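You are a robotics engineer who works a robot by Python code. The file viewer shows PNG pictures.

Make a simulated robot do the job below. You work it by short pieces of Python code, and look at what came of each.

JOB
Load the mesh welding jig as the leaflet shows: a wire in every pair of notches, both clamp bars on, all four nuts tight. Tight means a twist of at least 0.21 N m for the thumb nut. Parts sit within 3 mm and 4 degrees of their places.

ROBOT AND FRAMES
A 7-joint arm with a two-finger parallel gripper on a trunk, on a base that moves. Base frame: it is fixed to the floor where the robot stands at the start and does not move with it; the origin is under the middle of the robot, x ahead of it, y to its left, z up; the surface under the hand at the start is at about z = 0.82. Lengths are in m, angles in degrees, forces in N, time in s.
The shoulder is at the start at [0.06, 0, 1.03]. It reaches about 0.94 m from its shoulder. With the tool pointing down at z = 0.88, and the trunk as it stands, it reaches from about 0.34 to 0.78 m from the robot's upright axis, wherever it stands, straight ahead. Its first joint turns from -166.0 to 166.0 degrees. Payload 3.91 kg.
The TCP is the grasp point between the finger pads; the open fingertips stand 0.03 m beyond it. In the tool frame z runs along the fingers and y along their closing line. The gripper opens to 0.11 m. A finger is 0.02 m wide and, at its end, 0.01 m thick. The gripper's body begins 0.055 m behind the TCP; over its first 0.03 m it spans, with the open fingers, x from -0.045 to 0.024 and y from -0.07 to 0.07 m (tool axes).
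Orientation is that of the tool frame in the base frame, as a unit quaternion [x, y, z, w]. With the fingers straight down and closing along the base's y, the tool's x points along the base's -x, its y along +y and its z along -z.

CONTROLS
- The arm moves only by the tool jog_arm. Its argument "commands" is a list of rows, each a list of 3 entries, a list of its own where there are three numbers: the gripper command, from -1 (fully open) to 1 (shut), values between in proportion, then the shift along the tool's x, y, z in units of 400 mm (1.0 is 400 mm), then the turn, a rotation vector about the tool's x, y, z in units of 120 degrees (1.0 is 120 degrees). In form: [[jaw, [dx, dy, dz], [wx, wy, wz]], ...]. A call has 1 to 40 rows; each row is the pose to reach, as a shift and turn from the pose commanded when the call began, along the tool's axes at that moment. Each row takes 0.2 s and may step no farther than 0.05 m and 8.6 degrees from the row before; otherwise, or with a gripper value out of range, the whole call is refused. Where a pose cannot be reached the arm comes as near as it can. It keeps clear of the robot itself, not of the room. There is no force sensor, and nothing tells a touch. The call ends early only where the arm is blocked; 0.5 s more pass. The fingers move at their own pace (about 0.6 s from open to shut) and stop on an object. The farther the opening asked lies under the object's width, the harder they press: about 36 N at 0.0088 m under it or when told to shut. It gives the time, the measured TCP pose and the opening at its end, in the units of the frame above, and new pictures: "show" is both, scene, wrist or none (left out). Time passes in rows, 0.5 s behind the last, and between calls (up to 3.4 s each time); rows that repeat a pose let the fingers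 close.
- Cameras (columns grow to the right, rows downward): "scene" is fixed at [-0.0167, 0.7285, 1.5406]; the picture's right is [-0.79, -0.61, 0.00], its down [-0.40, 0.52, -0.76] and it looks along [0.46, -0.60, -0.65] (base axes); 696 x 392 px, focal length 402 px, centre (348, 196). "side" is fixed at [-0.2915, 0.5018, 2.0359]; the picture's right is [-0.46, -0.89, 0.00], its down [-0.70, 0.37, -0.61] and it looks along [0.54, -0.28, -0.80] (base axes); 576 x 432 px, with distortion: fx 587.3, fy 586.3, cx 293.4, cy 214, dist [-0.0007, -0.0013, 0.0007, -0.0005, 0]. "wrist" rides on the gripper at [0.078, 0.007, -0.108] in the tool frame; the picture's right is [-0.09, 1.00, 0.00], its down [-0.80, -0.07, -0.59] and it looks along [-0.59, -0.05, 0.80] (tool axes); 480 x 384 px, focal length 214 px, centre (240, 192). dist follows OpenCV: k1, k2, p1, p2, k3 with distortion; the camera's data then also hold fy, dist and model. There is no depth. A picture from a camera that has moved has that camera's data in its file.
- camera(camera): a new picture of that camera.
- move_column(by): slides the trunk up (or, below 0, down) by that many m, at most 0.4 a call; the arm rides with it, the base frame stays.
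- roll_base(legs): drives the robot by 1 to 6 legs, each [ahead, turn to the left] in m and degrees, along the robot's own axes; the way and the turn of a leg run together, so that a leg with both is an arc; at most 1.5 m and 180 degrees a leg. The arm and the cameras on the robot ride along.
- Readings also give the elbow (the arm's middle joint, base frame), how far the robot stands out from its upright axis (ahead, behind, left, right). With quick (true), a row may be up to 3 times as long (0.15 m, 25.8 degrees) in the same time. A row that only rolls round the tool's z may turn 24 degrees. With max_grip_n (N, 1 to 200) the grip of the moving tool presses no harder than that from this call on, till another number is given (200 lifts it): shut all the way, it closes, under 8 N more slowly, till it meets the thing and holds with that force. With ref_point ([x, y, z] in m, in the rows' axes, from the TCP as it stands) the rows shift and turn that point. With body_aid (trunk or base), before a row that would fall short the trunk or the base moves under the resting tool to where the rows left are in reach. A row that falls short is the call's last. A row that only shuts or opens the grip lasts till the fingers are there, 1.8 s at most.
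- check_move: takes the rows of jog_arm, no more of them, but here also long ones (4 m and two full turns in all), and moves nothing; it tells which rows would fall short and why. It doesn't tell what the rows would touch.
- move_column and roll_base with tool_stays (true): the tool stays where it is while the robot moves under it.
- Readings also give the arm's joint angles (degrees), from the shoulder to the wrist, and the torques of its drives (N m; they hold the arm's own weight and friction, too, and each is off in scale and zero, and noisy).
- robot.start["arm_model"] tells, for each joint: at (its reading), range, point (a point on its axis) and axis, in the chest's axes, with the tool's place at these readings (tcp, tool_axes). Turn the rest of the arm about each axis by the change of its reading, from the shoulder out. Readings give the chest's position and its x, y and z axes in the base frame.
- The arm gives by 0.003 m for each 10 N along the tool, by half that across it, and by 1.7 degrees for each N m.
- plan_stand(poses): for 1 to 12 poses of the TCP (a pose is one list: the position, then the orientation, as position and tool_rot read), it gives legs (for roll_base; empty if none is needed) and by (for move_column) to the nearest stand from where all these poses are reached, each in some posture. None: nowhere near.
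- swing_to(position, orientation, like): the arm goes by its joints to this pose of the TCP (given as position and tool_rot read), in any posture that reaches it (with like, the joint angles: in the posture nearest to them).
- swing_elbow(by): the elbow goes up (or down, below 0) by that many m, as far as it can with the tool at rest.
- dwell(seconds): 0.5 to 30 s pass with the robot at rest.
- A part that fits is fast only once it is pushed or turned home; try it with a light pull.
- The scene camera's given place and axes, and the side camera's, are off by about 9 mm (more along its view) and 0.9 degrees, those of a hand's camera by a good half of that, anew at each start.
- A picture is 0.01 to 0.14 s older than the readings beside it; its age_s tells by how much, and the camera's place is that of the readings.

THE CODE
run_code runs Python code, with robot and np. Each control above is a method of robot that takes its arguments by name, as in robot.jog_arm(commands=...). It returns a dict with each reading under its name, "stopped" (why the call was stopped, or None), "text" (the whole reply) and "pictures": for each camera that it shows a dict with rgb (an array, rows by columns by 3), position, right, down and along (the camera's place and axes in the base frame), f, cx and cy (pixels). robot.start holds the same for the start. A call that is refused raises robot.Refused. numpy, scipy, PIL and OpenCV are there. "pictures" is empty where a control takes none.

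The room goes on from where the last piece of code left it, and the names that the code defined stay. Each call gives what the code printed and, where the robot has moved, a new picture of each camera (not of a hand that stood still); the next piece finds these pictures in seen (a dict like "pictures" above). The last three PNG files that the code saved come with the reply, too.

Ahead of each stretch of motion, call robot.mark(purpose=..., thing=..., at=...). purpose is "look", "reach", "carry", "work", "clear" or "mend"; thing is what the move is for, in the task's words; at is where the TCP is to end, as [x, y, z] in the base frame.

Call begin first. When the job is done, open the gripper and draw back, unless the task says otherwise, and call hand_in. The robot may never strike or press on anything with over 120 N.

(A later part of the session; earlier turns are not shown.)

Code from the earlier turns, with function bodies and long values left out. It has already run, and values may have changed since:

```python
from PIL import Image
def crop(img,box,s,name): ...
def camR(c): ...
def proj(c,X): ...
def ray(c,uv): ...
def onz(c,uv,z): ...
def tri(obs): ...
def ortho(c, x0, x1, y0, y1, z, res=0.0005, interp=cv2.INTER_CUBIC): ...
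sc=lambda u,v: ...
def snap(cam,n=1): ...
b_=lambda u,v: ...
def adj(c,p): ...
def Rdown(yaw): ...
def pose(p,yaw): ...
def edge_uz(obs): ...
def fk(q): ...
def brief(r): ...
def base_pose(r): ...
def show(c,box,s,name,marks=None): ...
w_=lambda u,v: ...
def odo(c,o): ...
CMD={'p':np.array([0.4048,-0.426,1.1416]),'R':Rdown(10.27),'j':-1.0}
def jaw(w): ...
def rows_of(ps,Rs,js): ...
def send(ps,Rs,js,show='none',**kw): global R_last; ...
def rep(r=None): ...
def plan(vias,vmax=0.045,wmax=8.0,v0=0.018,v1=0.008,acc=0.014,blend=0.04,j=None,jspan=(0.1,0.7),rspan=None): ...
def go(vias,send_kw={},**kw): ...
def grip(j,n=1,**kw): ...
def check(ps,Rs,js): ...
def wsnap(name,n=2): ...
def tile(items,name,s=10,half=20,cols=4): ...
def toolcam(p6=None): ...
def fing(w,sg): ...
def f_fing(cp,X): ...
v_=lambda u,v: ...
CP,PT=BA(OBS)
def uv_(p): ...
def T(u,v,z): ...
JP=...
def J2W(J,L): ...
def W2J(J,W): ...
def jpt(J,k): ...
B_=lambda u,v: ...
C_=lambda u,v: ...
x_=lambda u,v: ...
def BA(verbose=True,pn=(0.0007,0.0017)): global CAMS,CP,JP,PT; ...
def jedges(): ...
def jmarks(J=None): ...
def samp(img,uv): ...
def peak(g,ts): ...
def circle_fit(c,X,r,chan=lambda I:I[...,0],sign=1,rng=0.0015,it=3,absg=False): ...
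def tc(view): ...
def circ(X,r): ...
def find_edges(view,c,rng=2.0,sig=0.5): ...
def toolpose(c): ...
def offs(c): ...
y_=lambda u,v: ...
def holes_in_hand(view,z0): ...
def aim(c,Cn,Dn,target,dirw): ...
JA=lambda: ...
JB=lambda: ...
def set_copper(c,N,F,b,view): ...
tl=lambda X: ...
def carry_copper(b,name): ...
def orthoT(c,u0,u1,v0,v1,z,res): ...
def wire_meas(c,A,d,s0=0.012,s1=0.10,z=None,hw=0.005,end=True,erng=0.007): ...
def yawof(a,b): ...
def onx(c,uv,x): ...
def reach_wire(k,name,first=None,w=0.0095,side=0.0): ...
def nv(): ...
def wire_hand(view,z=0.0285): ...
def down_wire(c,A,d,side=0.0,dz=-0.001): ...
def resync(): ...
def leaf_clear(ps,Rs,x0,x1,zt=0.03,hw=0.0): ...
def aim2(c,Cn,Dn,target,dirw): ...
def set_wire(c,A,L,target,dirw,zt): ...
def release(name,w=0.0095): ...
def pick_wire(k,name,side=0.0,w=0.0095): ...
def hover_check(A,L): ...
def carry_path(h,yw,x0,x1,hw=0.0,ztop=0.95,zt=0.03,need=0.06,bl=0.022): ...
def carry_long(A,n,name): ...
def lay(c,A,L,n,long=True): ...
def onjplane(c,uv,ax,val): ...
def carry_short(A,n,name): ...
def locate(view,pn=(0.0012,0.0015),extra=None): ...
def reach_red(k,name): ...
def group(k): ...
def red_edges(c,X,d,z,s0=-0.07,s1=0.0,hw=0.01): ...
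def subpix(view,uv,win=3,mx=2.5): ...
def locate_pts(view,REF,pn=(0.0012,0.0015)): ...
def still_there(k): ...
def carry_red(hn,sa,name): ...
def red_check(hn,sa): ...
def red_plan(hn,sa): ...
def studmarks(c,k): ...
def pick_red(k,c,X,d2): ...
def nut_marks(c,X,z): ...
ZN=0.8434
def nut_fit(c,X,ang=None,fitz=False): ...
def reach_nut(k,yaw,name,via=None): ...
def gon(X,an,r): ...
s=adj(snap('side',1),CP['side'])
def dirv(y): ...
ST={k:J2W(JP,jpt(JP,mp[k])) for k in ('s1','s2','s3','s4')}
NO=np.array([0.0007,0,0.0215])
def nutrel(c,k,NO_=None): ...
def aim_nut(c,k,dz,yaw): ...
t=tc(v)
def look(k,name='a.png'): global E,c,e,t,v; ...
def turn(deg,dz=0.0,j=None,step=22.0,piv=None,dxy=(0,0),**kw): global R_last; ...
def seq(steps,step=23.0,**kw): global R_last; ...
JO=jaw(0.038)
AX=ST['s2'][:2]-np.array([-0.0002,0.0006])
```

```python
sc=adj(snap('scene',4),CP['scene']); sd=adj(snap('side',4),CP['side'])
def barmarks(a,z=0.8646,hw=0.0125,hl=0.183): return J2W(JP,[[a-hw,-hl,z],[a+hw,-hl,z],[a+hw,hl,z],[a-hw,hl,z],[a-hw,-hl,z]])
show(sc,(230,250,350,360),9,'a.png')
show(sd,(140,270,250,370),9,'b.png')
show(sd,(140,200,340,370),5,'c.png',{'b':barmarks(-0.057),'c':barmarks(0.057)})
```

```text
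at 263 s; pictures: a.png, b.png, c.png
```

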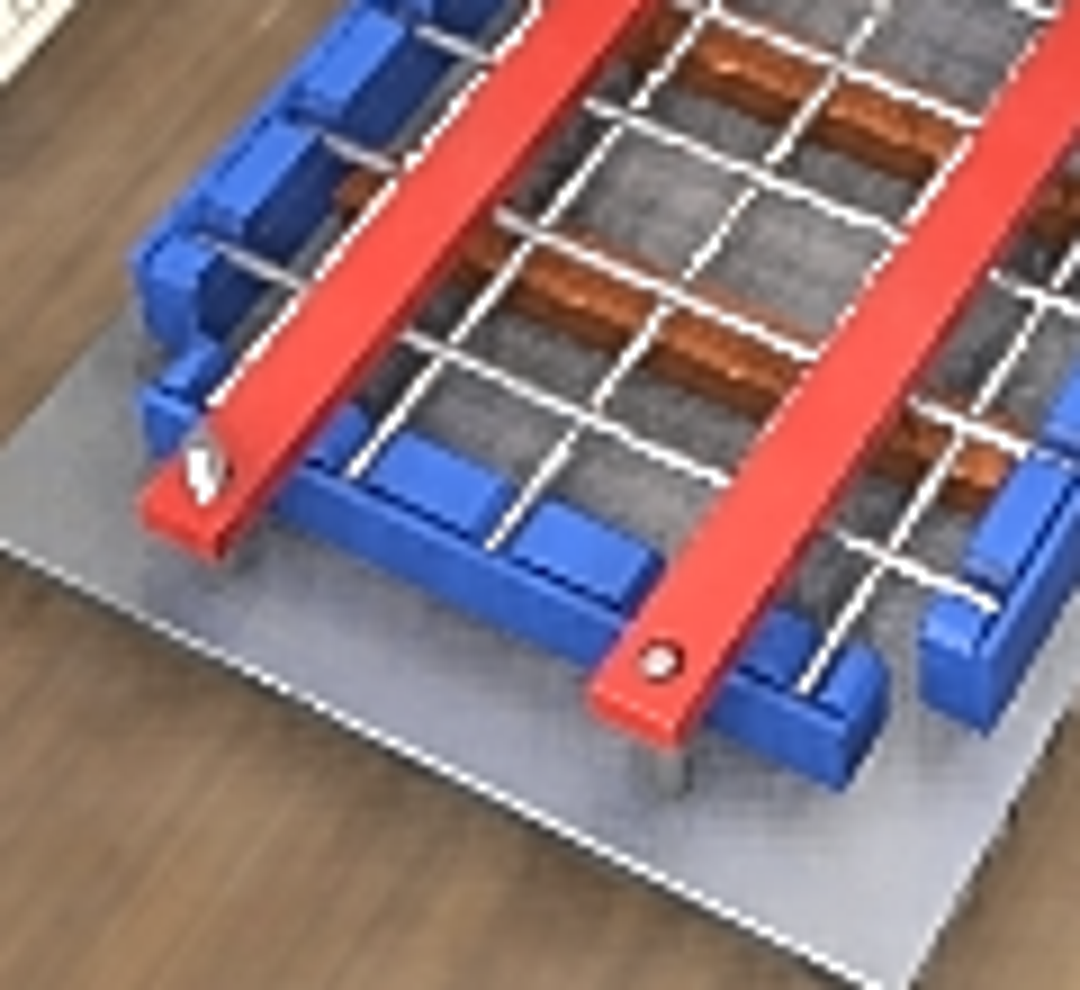

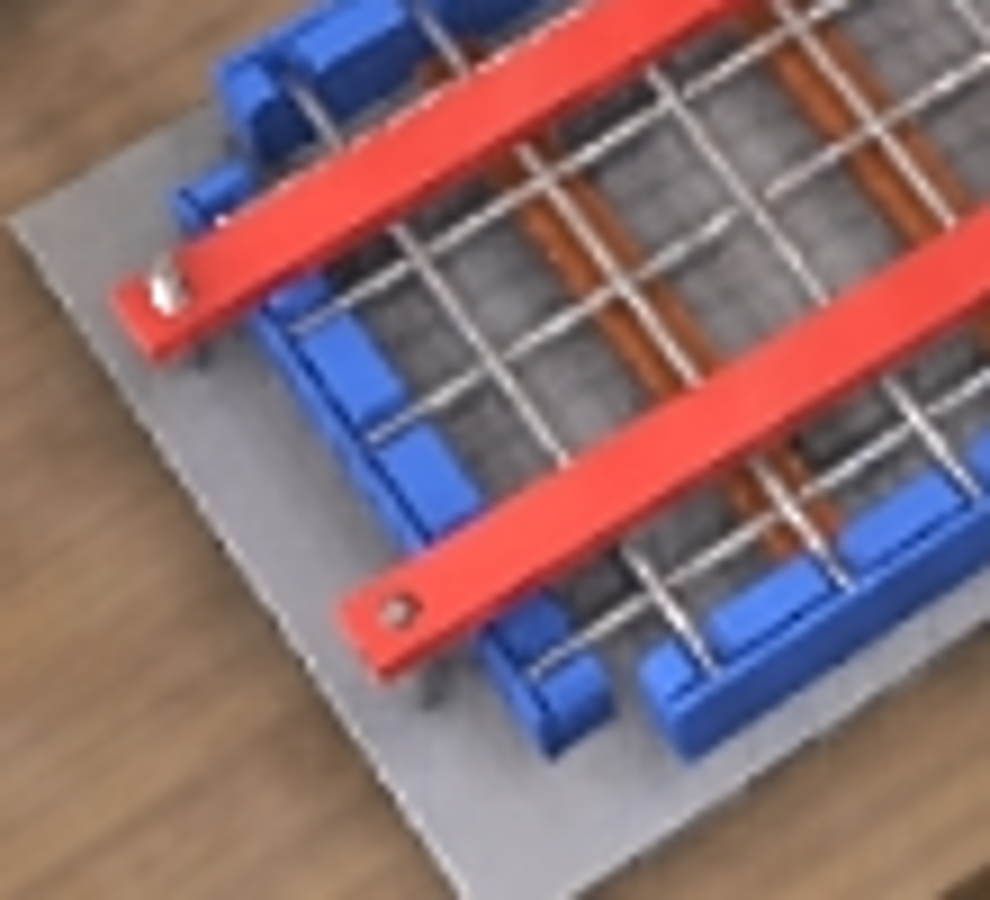

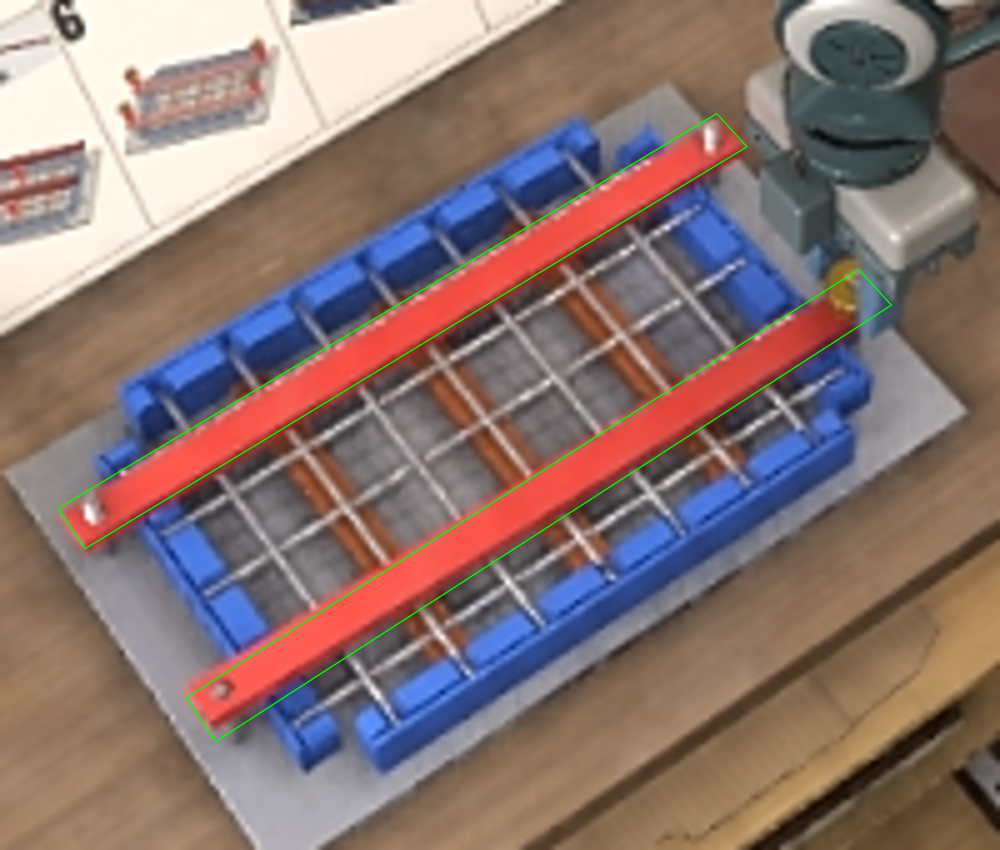

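```python
print({k:(round(float(x),5)) for k,x in JP.items()})
for k in globals().copy():
    if any(s in k.lower() for s in ('clamp','bar','cb')) and not k.startswith('_'): print(k,type(globals()[k]))
LC={}
for vv in ['w99','w101','w102','w103','w104','w105','w106','w107','w108','w109','w110']:
    LC[vv]=locate(vv)[0]
```

```text
{'x': 0.37047, 'y': 0.30406, 'yaw': 0.16946, 'pa': 0.05713, 'pb': 0.07648, 'zp': 0.83957, 'sa': 0.05702, 'sb': 0.1708, 'zs': 0.87801, 'pitch': 0.03803, 'g': 0.00549, 'bi': 0.13586, 'bo': 0.15073, 'z1': 0.85375, 'ai': 0.09409, 'ao': 0.10566, 'z2': 0.86023, 'ca': 0.1211, 'cb': 0.18967, 'zc': 0.82975}
cB <class 'numpy.ndarray'>
barmarks <class 'function'>
w99 edges 18 inliers 70 med px 0.11 corr [-0.4 -1.5 -1.5  0.2 -0.3  1.3]
w101 edges 17 inliers 64 med px 0.12 corr [-1.1 -1.5 -2.6  0.3  0.3 -0.6]
w102 edges 19 inliers 71 med px 0.15 corr [-0.2 -0.7 -0.8  0.3  0.2  0.4]
w103 edges 19 inliers 66 med px 0.14 corr [-0.4 -1.  -1.5  0.2  1.1 -1.3]
w104 edges 17 inliers 52 med px 0.15 corr [ 0.4 -1.1 -0.2 -1.5  0.8 -0.8]
w105 edges 19 inliers 67 med px 0.14 corr [ 1.  -1.7 -1.6  0.3  1.2 -0.4]
w106 edges 8 inliers 28 med px 0.1 corr [-0.3 -0.6  0.4  0.   0.2  0. ]
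w107 edges 6 inliers 16 med px 0.1 corr [-0.1 -0.  -0.4 -0.2 -0.1 -0.4]
w108 edges 18 inliers 59 med px 0.19 corr [ 0.   0.6 -1.4 -0.1  0.4 -2.2]
w109 edges 19 inliers 70 med px 0.15 corr [-0.4 -0.9 -0.8  0.2  0.1  0.4]
w110 edges 6 inliers 17 med px 0.1 corr [-0.4 -0.3 -0.2 -0.1 -0.3  0.3]
at 263 s; pictures: none, as the robot has not moved
```

```python
def bar_edges(c,a0,bs,z=0.8646):
    I=c['rgb'].astype(float); red=I[...,0]-I[...,1]; R_=I[...,0]; out=[]
    ca=W2J(JP,c['position'])[0]; sg=1 if ca>a0 else -1
    ts=np.linspace(-0.025,0.025,251)
    for b in bs:
        uv=proj(c,J2W(JP,np.c_[a0+ts,b+0*ts,z+0*ts]))
        if uv.min()<1 or uv[:,0].max()>478 or (c['rgb'].shape[0]==384 and uv[:,1].max()>225): out.append((np.nan,)*3); continue
        pr=samp(red,uv); g=np.gradient(pr)
        lo=peak(g*(ts<0),ts)[0]; hi=peak(-g*(ts>0),ts)[0]
        out.append((lo if lo else np.nan,hi if hi else np.nan,sg))
    return np.array(out)
bs=np.array([-0.15,-0.133,-0.095,-0.057,-0.019,0.019,0.057])
for vv in ['w94','w99','w102','w103','w105','w109','w101','w104','w108']:
    cc=LC.get(vv) or locate(vv)[0]; o=bar_edges(cc,-0.057,bs)
    print(vv,'cam',W2J(JP,cc['position']).round(3),'\n  lo',(o[:,0]*1000).round(1),'\n  hi',(o[:,1]*1000).round(1))
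ims=[]
for vv in ['w102','w103','w105','w109']:
    show(LC[vv],(0,0,280,200),2.5,'t.png',{'b':barmarks(-0.057,hw=0.0105)}); ims.append(np.array(Image.open('t.png')))
Image.fromarray(np.vstack([np.hstack(ims[:2]),np.hstack(ims[2:])])).save('a.png')
```

```text
w94 edges 15 inliers 61 med px 0.1 corr [-0.  -1.4 -1.3  0.3 -0.  -0. ]
w94 cam [ 0.02  -0.161  1.03 ] 
  lo [ -9.3  -9.3  -9.6 -10.  -10.2   nan   nan] 
  hi [11.  11.  10.8 11.1 23.1  nan  nan]
w99 cam [ 0.005 -0.128  1.009] 
  lo [-9.  -9.1 -9.3 -9.6  nan  nan  nan] 
  hi [10.8 11.  10.7 10.9  nan  nan  nan]
w102 cam [ 0.006 -0.127  1.008] 
  lo [-8.9 -9.1 -9.2 -9.2  nan  nan  nan] 
  hi [10.9 10.9 10.7 10.8  nan  nan  nan]
w103 cam [ 0.007 -0.127  1.006] 
  lo [-8.8 -9.1 -9.2 -9.2  nan  nan  nan] 
  hi [11.  10.9 10.9 10.9  nan  nan  nan]
w105 cam [ 0.006 -0.127  1.006] 
  lo [-8.6 -9.2 -9.3 -9.4  nan  nan  nan] 
  hi [10.9 10.9 10.9 10.8  nan  nan  nan]
w109 cam [ 0.006 -0.128  1.003] 
  lo [-7.6 -8.9 -9.1 -9.2  nan  nan  nan] 
  hi [11.1 11.1 10.9 10.8  nan  nan  nan]
w101 cam [-0.013 -0.109  1.008] 
  lo [-9.2 -9.3 -9.2  nan  nan  nan  nan] 
  hi [10.9 10.8 10.7  nan  nan  nan  nan]
w104 cam [-0.129 -0.145  1.005] 
  lo [-13.6 -13.6 -13.6 -13.6   nan   nan   nan] 
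  hi [0.3 9.9 9.8 9.5 nan nan nan]
w108 cam [-0.1   -0.107  1.004] 
  lo [-11.4 -11.4  -9.6   nan   nan   nan   nan] 
  hi [10.5 10.5 10.4  nan  nan  nan  nan]
at 263 s; pictures: t.png, a.png
```

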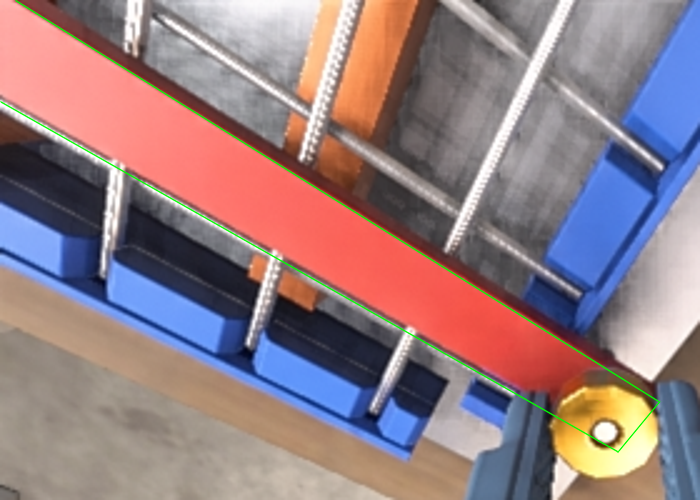

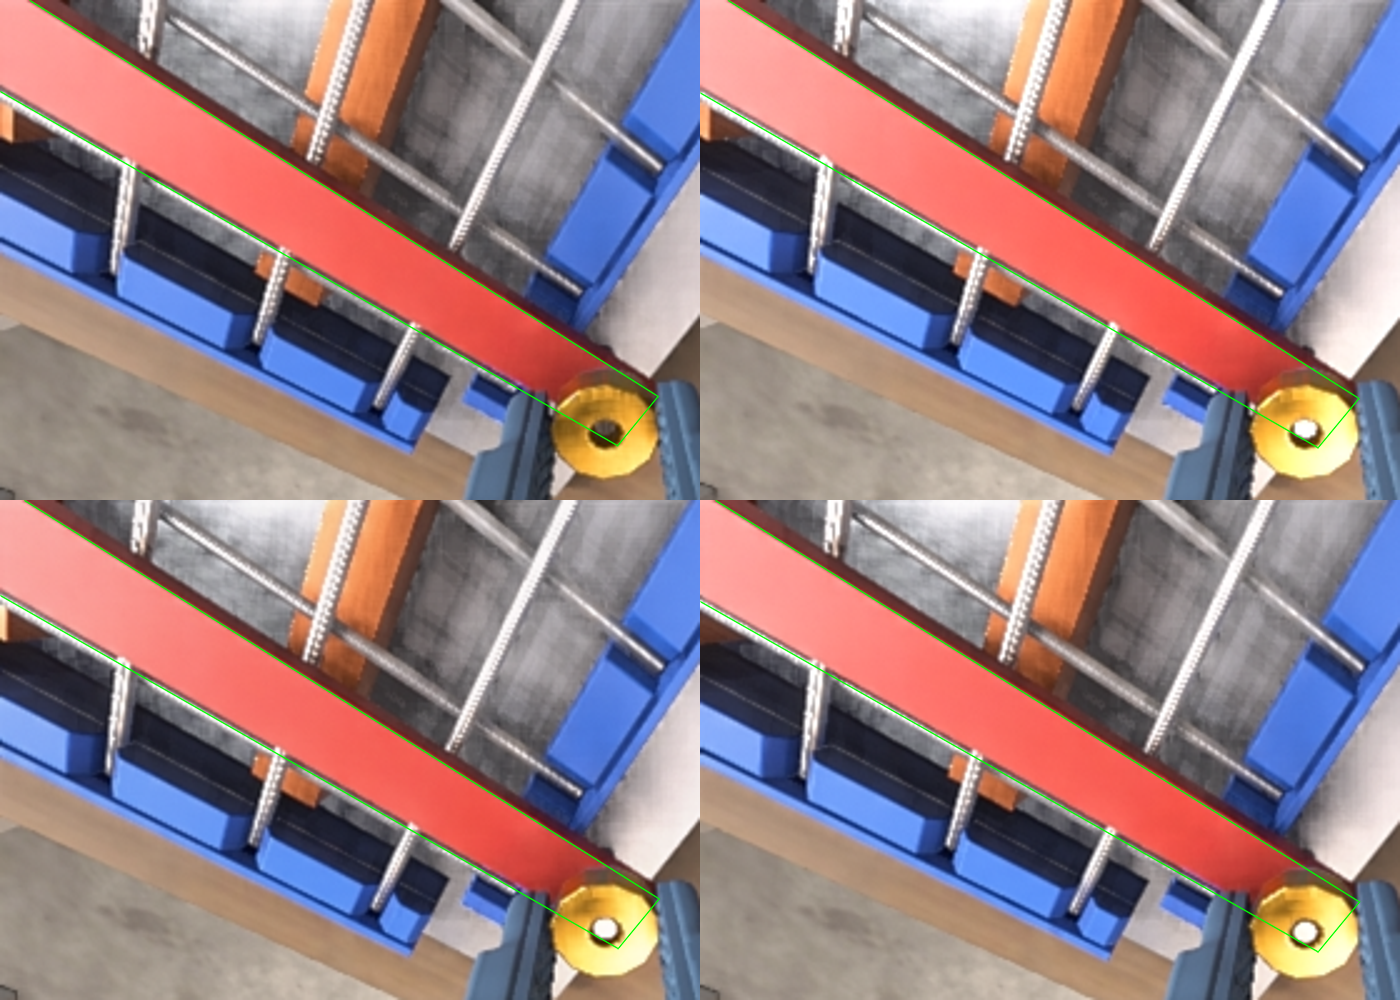

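```python
robot.mark(purpose='mend',thing='thumb nut 1',at=[ST['s2'][0],ST['s2'][1],0.9015])
SC0,SD0=sc,sd
seq([('t',-70,np.r_[AX,CMD['p'][2]+0.0002],15)])
look('s2')
sc=adj(snap('scene',4),CP['scene']); sd=adj(snap('side',4),CP['side'])
show(sc,(230,250,350,360),9,'b.png')
```

```text
t 264.8 cmd [0.3433 0.1255 0.9015] err mm [0.1 0.6 0.2] deg [ 0.05 -0.32 -0.12] w 0.0285 q [-20.5, 18.2, 22.5, 130.7, -13.3, 33.1, -104.9] tau [1.22, -11.38, 1.09, -4.46, -0.25, 0.04, -0.23] chest z 1.0298
w111 cam in cmd tool [  77.1    7.  -109.2] [ 0.38  0.54 -0.01]
w111 edges 9 inliers 30 med px 0.12 corr [-0.1 -0.1  0.3 -0.4 -0.1  0.1]
true-cmd mm [-0.6  0.6 -0.5] deg [ 0.26 -0.59  0.  ] | in jig [-0.0574 -0.1707  0.901 ] yaw-jig 158.59
nut bottom - stud top (a,b,z) mm [  0.61  -0.25 -13.99] tilt [0.03 0.48]
nut in hand [ 0.0007 -0.      0.0215] 16.3 0.01477 120 0.12
at 265 s; pictures: scene, wrist, side, a.png, b.png
```

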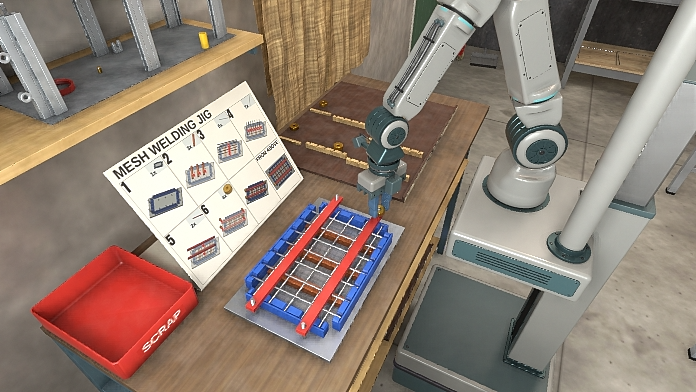

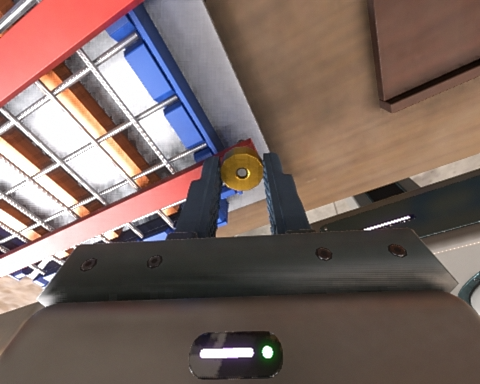

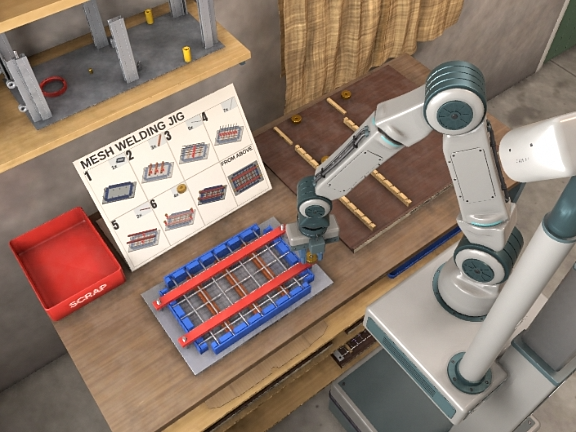

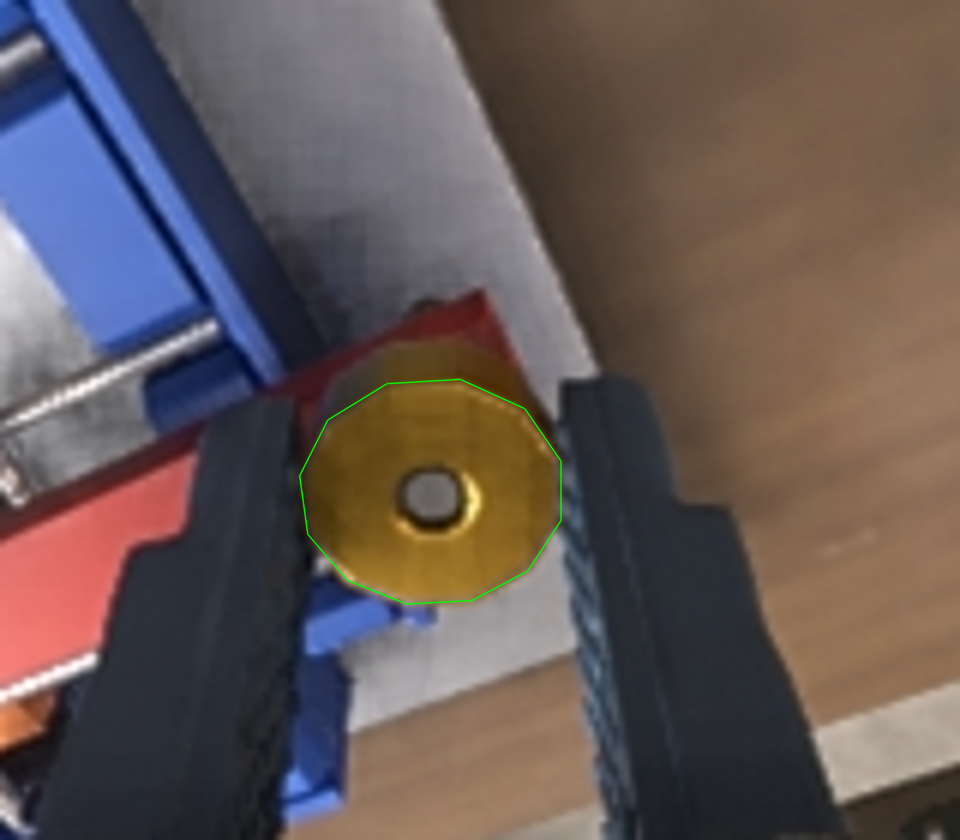

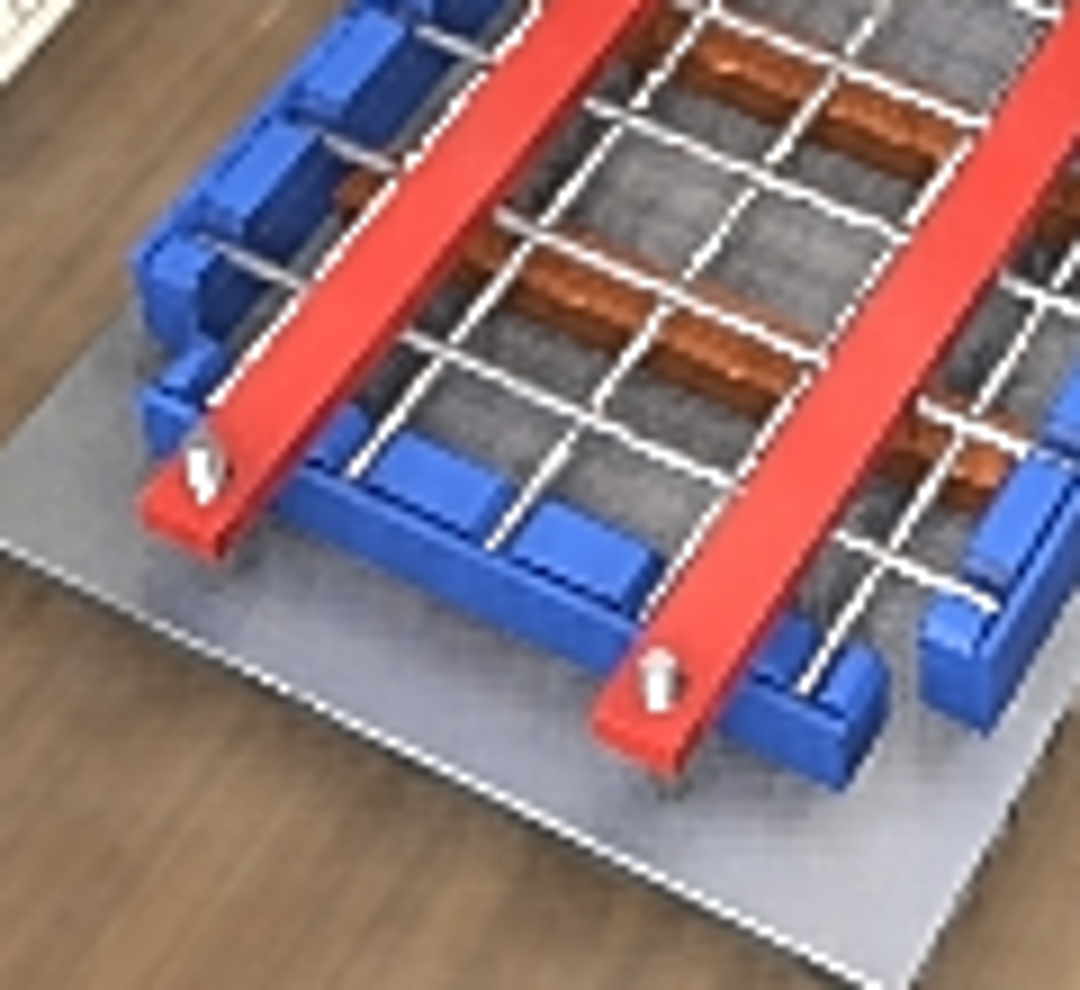

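```python
print(type(s), s['rgb'].shape if isinstance(s,dict) else None)
SDref=s
def diffim(a,b,box,sc_,name):
    A=a['rgb'].astype(float); B=b['rgb'].astype(float); B=B*(A.mean()/B.mean())
    d=np.clip(128+(B-A)*2,0,255).astype(np.uint8)
    ims=[np.array(Image.fromarray(x).crop(box).resize((int((box[2]-box[0])*sc_),int((box[3]-box[1])*sc_)),Image.BICUBIC)) for x in (a['rgb'],b['rgb'],d)]
    Image.fromarray(np.hstack(ims)).save(name)
diffim(SDref,sd,(135,210,335,380),2.6,'a.png')
ims=[]
for vv in ['w100','w106','w110','w111']:
    cc=LC.get(vv) or locate(vv)[0]
    show(cc,(200,125,285,200),7,'t.png',{'b':barmarks(-0.057,hw=0.009,hl=0.1835),'b2':barmarks(-0.057,z=0.8566,hw=0.009,hl=0.1835)}); ims.append(np.array(Image.open('t.png')))
Image.fromarray(np.vstack([np.hstack(ims[:2]),np.hstack(ims[2:])])).save('b.png')
```

```text
<class 'dict'> (432, 576, 3)
w100 edges 19 inliers 59 med px 0.13 corr [-0.8 -0.1 -0.7 -0.4 -0.6  0.7]
w111 edges 9 inliers 30 med px 0.12 corr [-0.1 -0.1  0.3 -0.4 -0.1  0.1]
at 265 s; pictures: a.png, t.png, b.png
```

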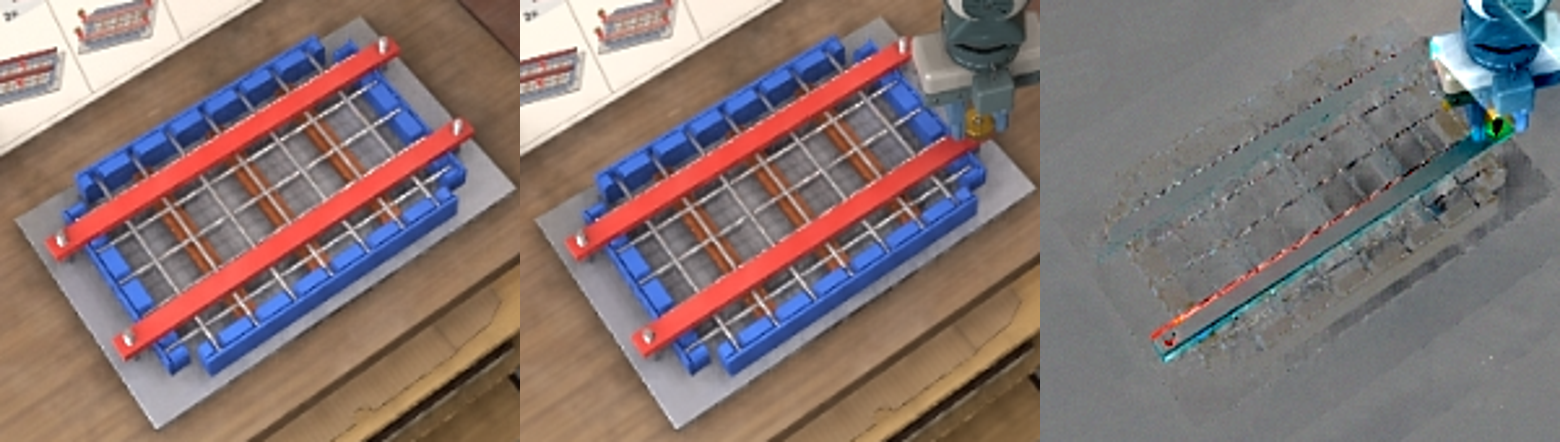

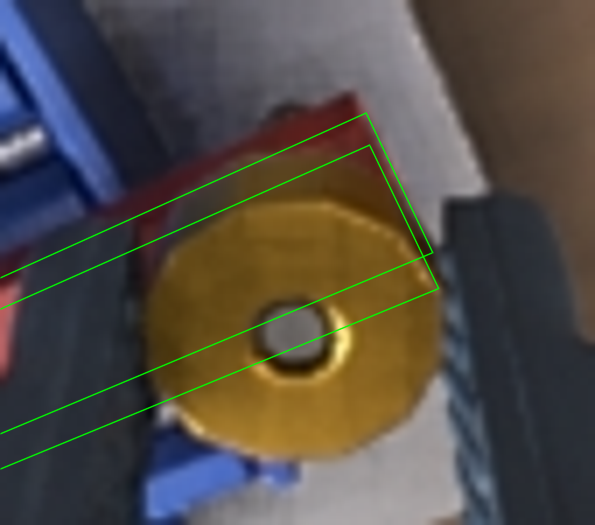

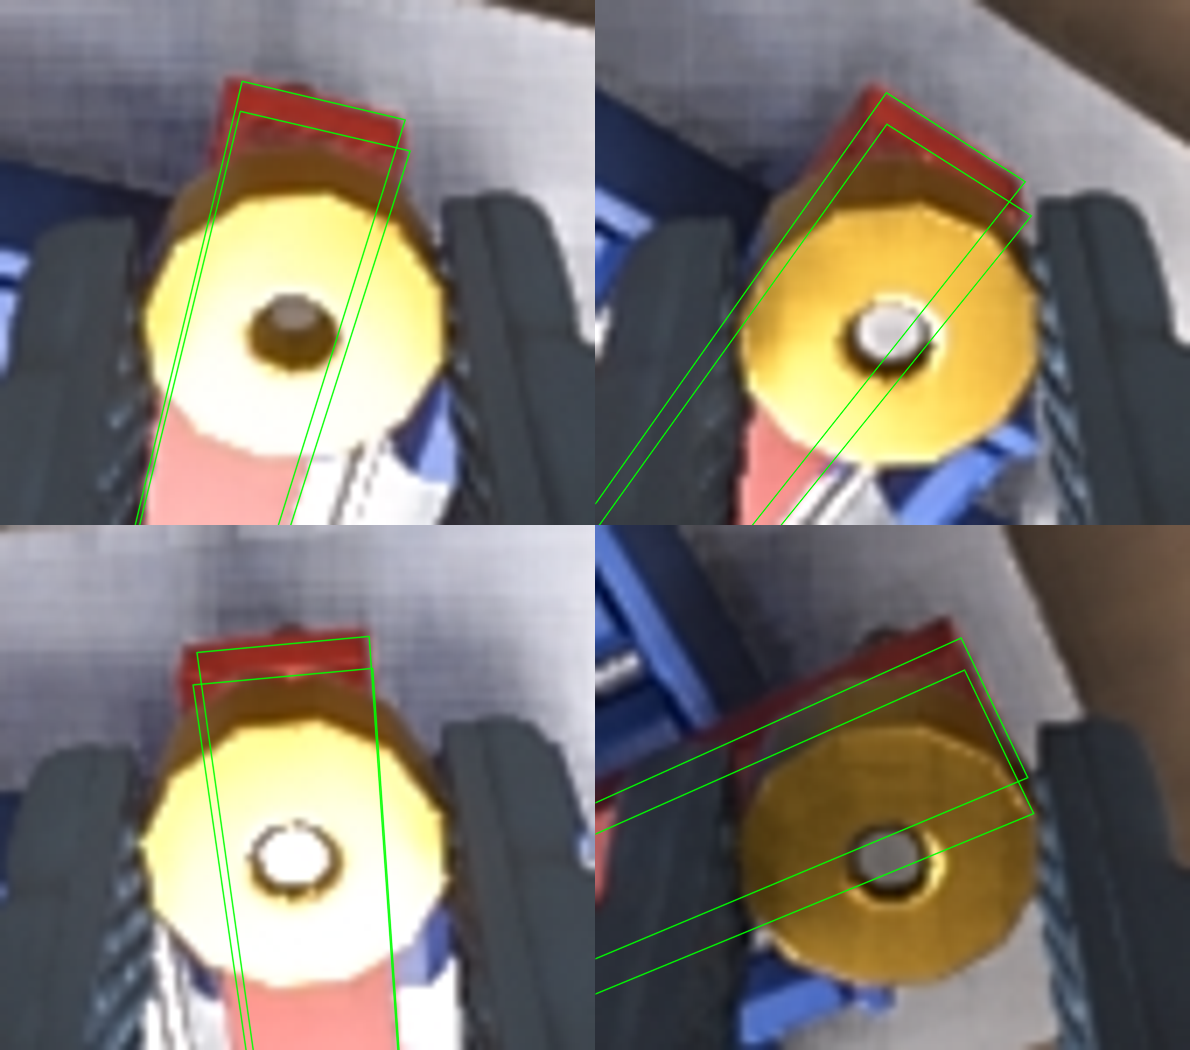

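```python
ims=[]
for cam,box in ((SC0,(285,312,325,345)),(sc,(285,312,325,345))):
    show(cam,box,14,'t.png',{'b':barmarks(-0.057,hw=0.009,hl=0.1835),'b2':barmarks(-0.057,z=0.8766,hw=0.009,hl=0.1835)}); ims.append(np.array(Image.open('t.png')))
show(sc,(232,288,272,321),14,'t.png',{'b':barmarks(0.057,hw=0.009,hl=0.1835),'b2':barmarks(0.057,z=0.8766,hw=0.009,hl=0.1835)}); ims.append(np.array(Image.open('t.png')))
im2=[]
for cam in (SD0,sd,SDref):
    show(cam,(168,322,208,355),14,'t.png',{'b':barmarks(-0.057,hw=0.009,hl=0.1835),'b2':barmarks(-0.057,z=0.8766,hw=0.009,hl=0.1835)}); im2.append(np.array(Image.open('t.png')))
Image.fromarray(np.vstack([np.hstack(ims),np.hstack(im2)])).save('a.png')
```

```text
at 265 s; pictures: t.png, a.png
```

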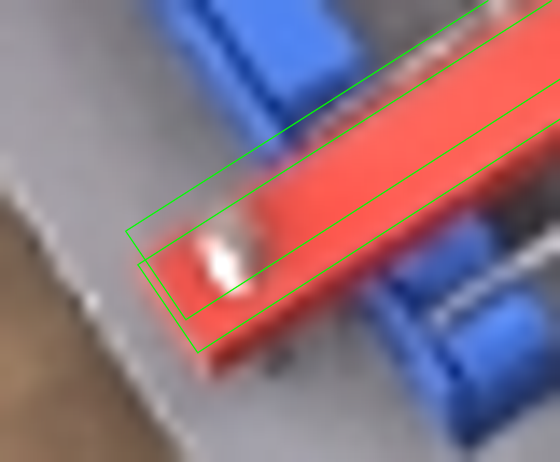

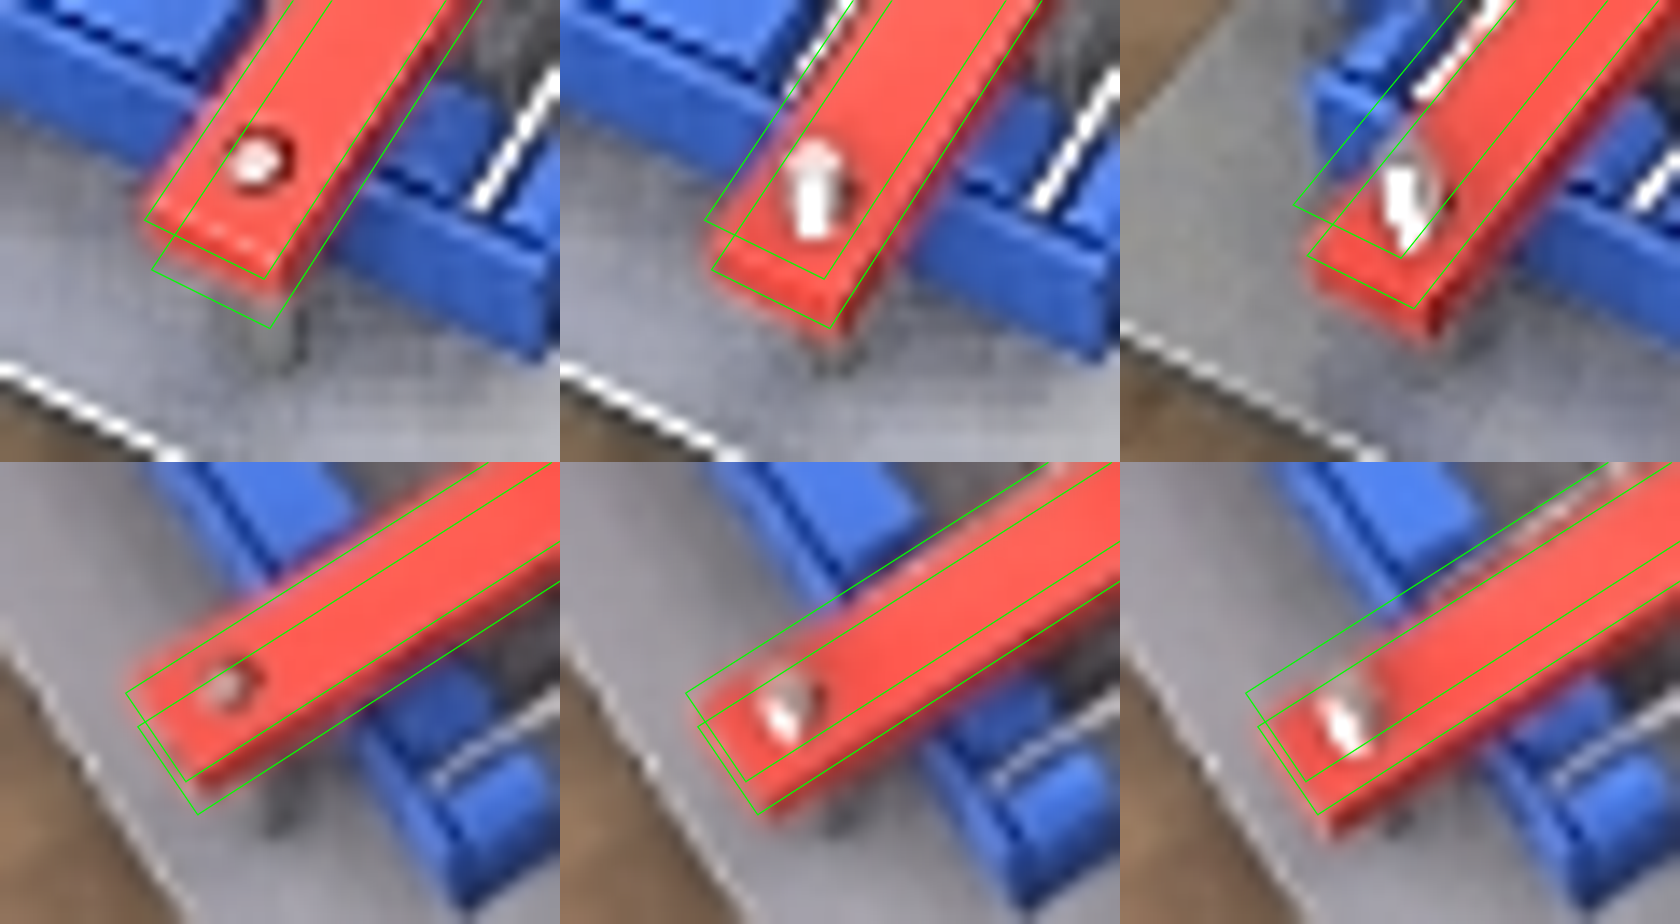

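```python
seq([('t',-25,None,12.5)])
sd=adj(snap('side',3),CP['side']); diffim(SDref,sd,(135,210,335,380),2.6,'b.png')
Z_S2=CMD['p'].copy(); R_S2=CMD['R']
release('thumb nut 1',0.041)
print(PT.keys())
reach_nut('N2',104,'thumb nut 2')
v=nv(); c=wsnap(v)
X,an,r_,n_,q_=nut_fit(c,np.r_[PT['N2'][:2],ZN]); print(X,an,r_,n_,q_,toolpose(c)[0])
show(c,(120,20,400,240),3.5,'a.png',{'g':gon(X,an,0.015)})
```

```text
t 265.6 cmd [0.3433 0.1255 0.9015] err mm [0.2 0.4 0.3] deg [ 0.08 -0.25 -0.09] w 0.0285 q [-15.1, 19.1, 28.7, 130.6, -16.9, 33.8, -126.4] tau [1.0, -11.51, 1.67, -4.67, -0.01, -0.3, -0.15] chest z 1.0298
t 266.1 cmd [0.3433 0.1255 0.9015] err mm [0.1 0.7 0.2] deg [ 0.21 -0.35 -0.09] w 0.0405 q [-15.1, 19.1, 28.7, 130.6, -16.9, 33.7, -126.4] tau [1.13, -11.62, 1.1, -4.49, -0.03, -0.05, -0.06] chest z 1.0298
dict_keys(['Bfr', 'Bnl', 'CAf', 'CAn', 'CBl', 'CBr', 'CCf', 'CCn', 'K1_3nl', 'K1_3nr', 'K1_4fl', 'K1_4fr', 'K1_4nl', 'K1_5fl', 'K1_5fr', 'K1_5nl', 'K1_5nr', 'K1_6nl', 'K1_6nr', 'K1_7fl', 'K1_7fr', 'K2_3fr', 'K2_3nr', 'K2_4fr', 'K2_4nr', 'K2_5fl', 'K2_5fr', 'K2_5nr', 'K2_6fr', 'K2_6nl', 'K2_6nr', 'K2_7fl', 'K2_7fr', 'K2_7nr', 'N1', 'N2', 'N3', 'N4', 'R1f', 'R1n', 'R2f', 'R2n', 'Tfr', 'Tnr', 'lf_bl', 'lf_br', 'lf_tl', 'lf_tr', 'shelf', 'wL1n', 'wL2f', 'wL2n', 'wL3f', 'wL3n', 'wL4f', 'wL4n', 'wL5f', 'wL5n', 'wS1f', 'wS1n', 'wS2f', 'wS2n', 'wS3f', 'wS3n', 'wS4f', 'wS4n', 'wS5f', 'wS5n', 'wS6l', 'wS6r', 'wS7l', 'wS7r'])
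t 269.5 cmd [ 0.6189 -0.0701  0.895 ] err mm [-0.   0.5  0.6] deg [ 0.18 -0.14 -0.19] w 0.0405 q [3.2, 33.9, 3.4, 101.8, -2.6, 44.0, -92.1] tau [0.38, -19.12, 0.22, -5.18, -0.17, -0.11, -0.04] chest z 1.03
w112 cam in cmd tool [  78.8    9.3 -107.7] [ 0.42 -0.    0.19]
[ 0.6181 -0.0719  0.8434] 29.20298765377741 0.014952337579905363 120 0.15987424794689822 [ 0.6174 -0.0706  0.894 ]
at 270 s; pictures: scene, wrist, side, b.png, a.png
```

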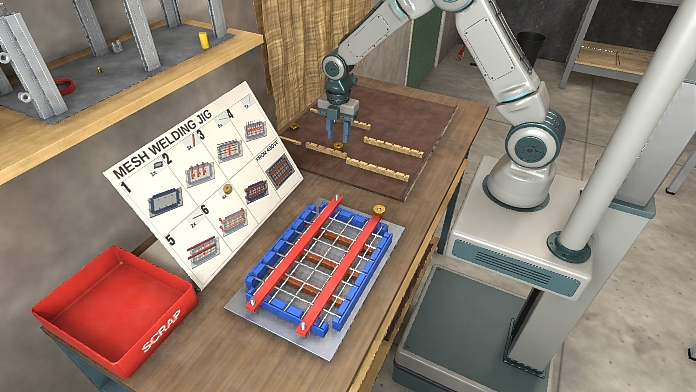

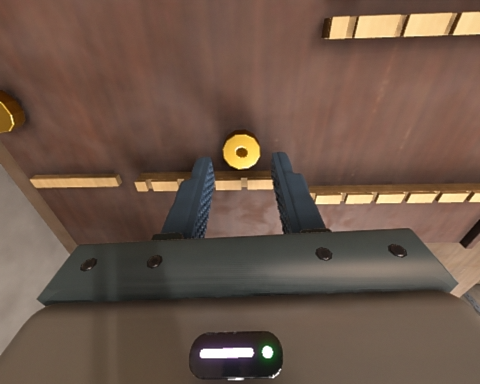

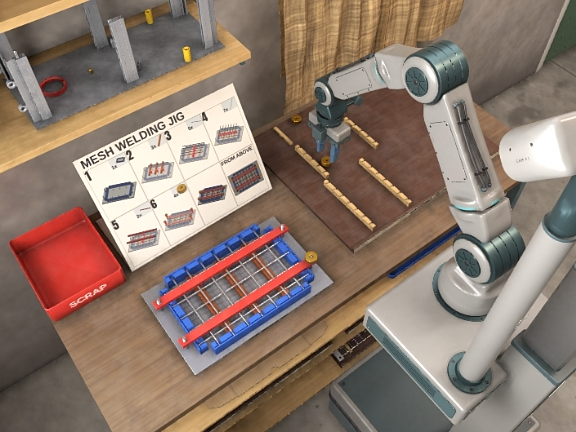

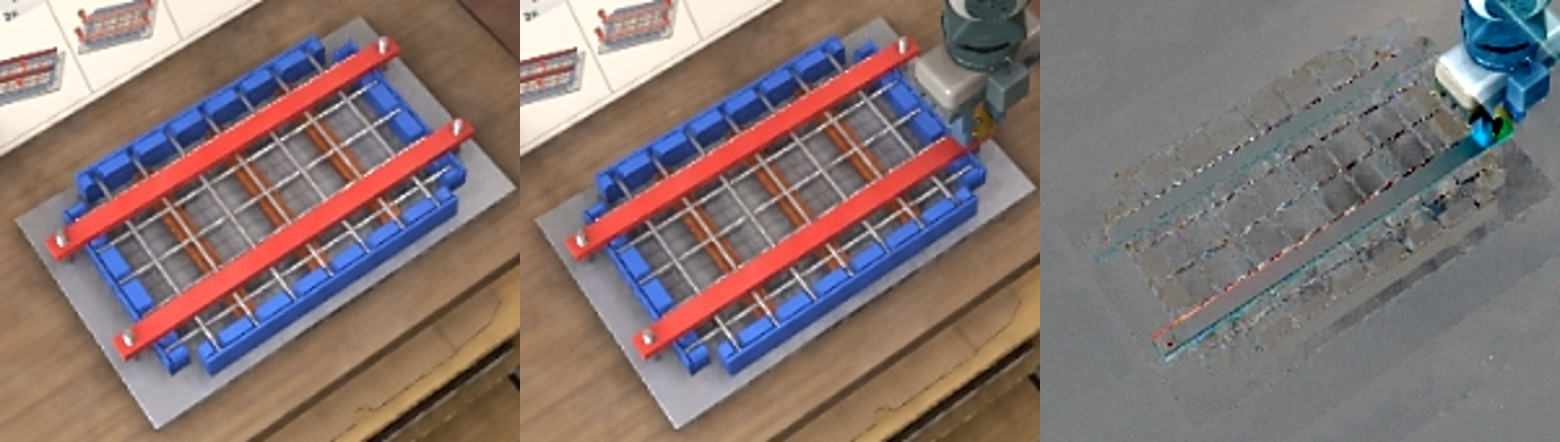

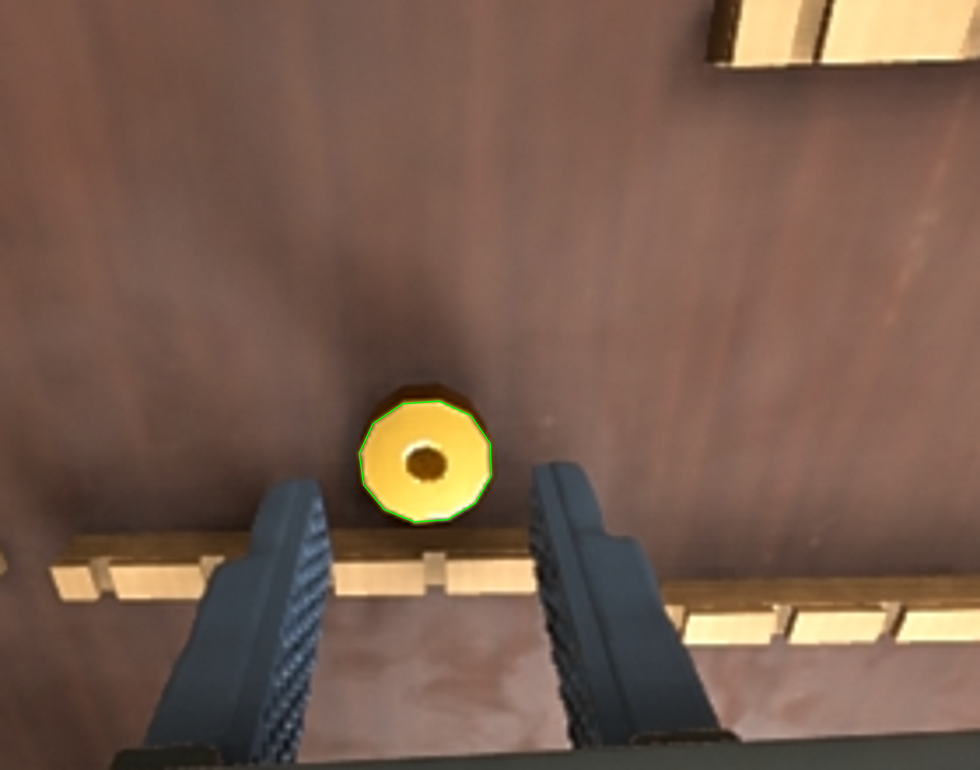

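```python
def take_nut(yaw):
    global v,c,t,NO
    p,R=aim2(c,[0,0,0.0215],[-1,0,0],X,dirv(yaw)); p[2]=min(max(p[2],0.8645),0.866)
    go([(p,R)])
    v=nv(); c=wsnap(v); t=tc(v); Xn,a_,r_,n_,q_=nut_fit(t,[0,0,0.0215]); print('before',Xn,a_,r_,n_,q_)
    if abs(Xn[0])>0.0025 or abs(Xn[1])>0.003 or n_<80:
        show(t,(170,90,330,230),6,'a.png',{'g':gon(Xn,a_,r_)}); raise RuntimeError('off')
    grip(1.0,max_grip_n=20)
    v=nv(); c=wsnap(v); t=tc(v); Xn,a_,r_,n_,q_=nut_fit(t,[0,0,0.0215]); print('held',Xn,a_,r_,n_,q_)
    NO=np.array([Xn[0],0,0.0215]); show(t,(170,90,330,230),6,'a.png',{'g':gon(Xn,a_,r_)})
take_nut(104.2)
h=np.r_[ST['s4'][:2],0.9185]
pl=plan([(np.r_[CMD['p'][:2],0.955],CMD['R'],0.04),(h+[0,0,0.04],Rdown(245),0.03),(h,None)])
print(len(pl[0]),check(*pl))
print(uv_(CMD['p']),uv_(h))
```

```text
shift mm [  0.7  -1.3 -29.1] turn [-0.11  0.41  0.39]
t 270.3 cmd [ 0.6197 -0.0714  0.8659] err mm [0.8 0.5 1.7] deg [ 0.02 -0.34 -0.01] w 0.0405 q [3.1, 36.9, 3.4, 102.0, -3.3, 41.2, -92.1] tau [0.66, -19.62, 0.13, -5.26, -0.14, -0.13, -0.06] chest z 1.03
w113 cam in cmd tool [  77.2    9.2 -110.4] [0.44 0.19 0.06]
before [0.0011 0.0003 0.0215] 15.529825253206829 0.014833221806432043 120 0.11093146212490072
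t 271.3 cmd [ 0.6197 -0.0714  0.8659] err mm [-2.   1.4  2.8] deg [ 0.02 -0.34 -0.01] w 0.0285 q [3.1, 36.9, 3.4, 102.0, -3.3, 41.3, -92.0] tau [0.55, -19.1, 0.09, -5.91, -0.16, -0.14, -0.06] chest z 1.0299
w114 cam in cmd tool [  77.1    8.1 -110.7] [0.44 0.25 0.08]
held [0.0011 0.0003 0.0215] 16.019836595675937 0.014590609117970358 120 0.13237774654772333
22 every row is in reach
[ 0.5979 -0.1779  0.8659] [0.3615 0.4062 0.9185]
at 271 s; pictures: scene, wrist, side, a.png
```

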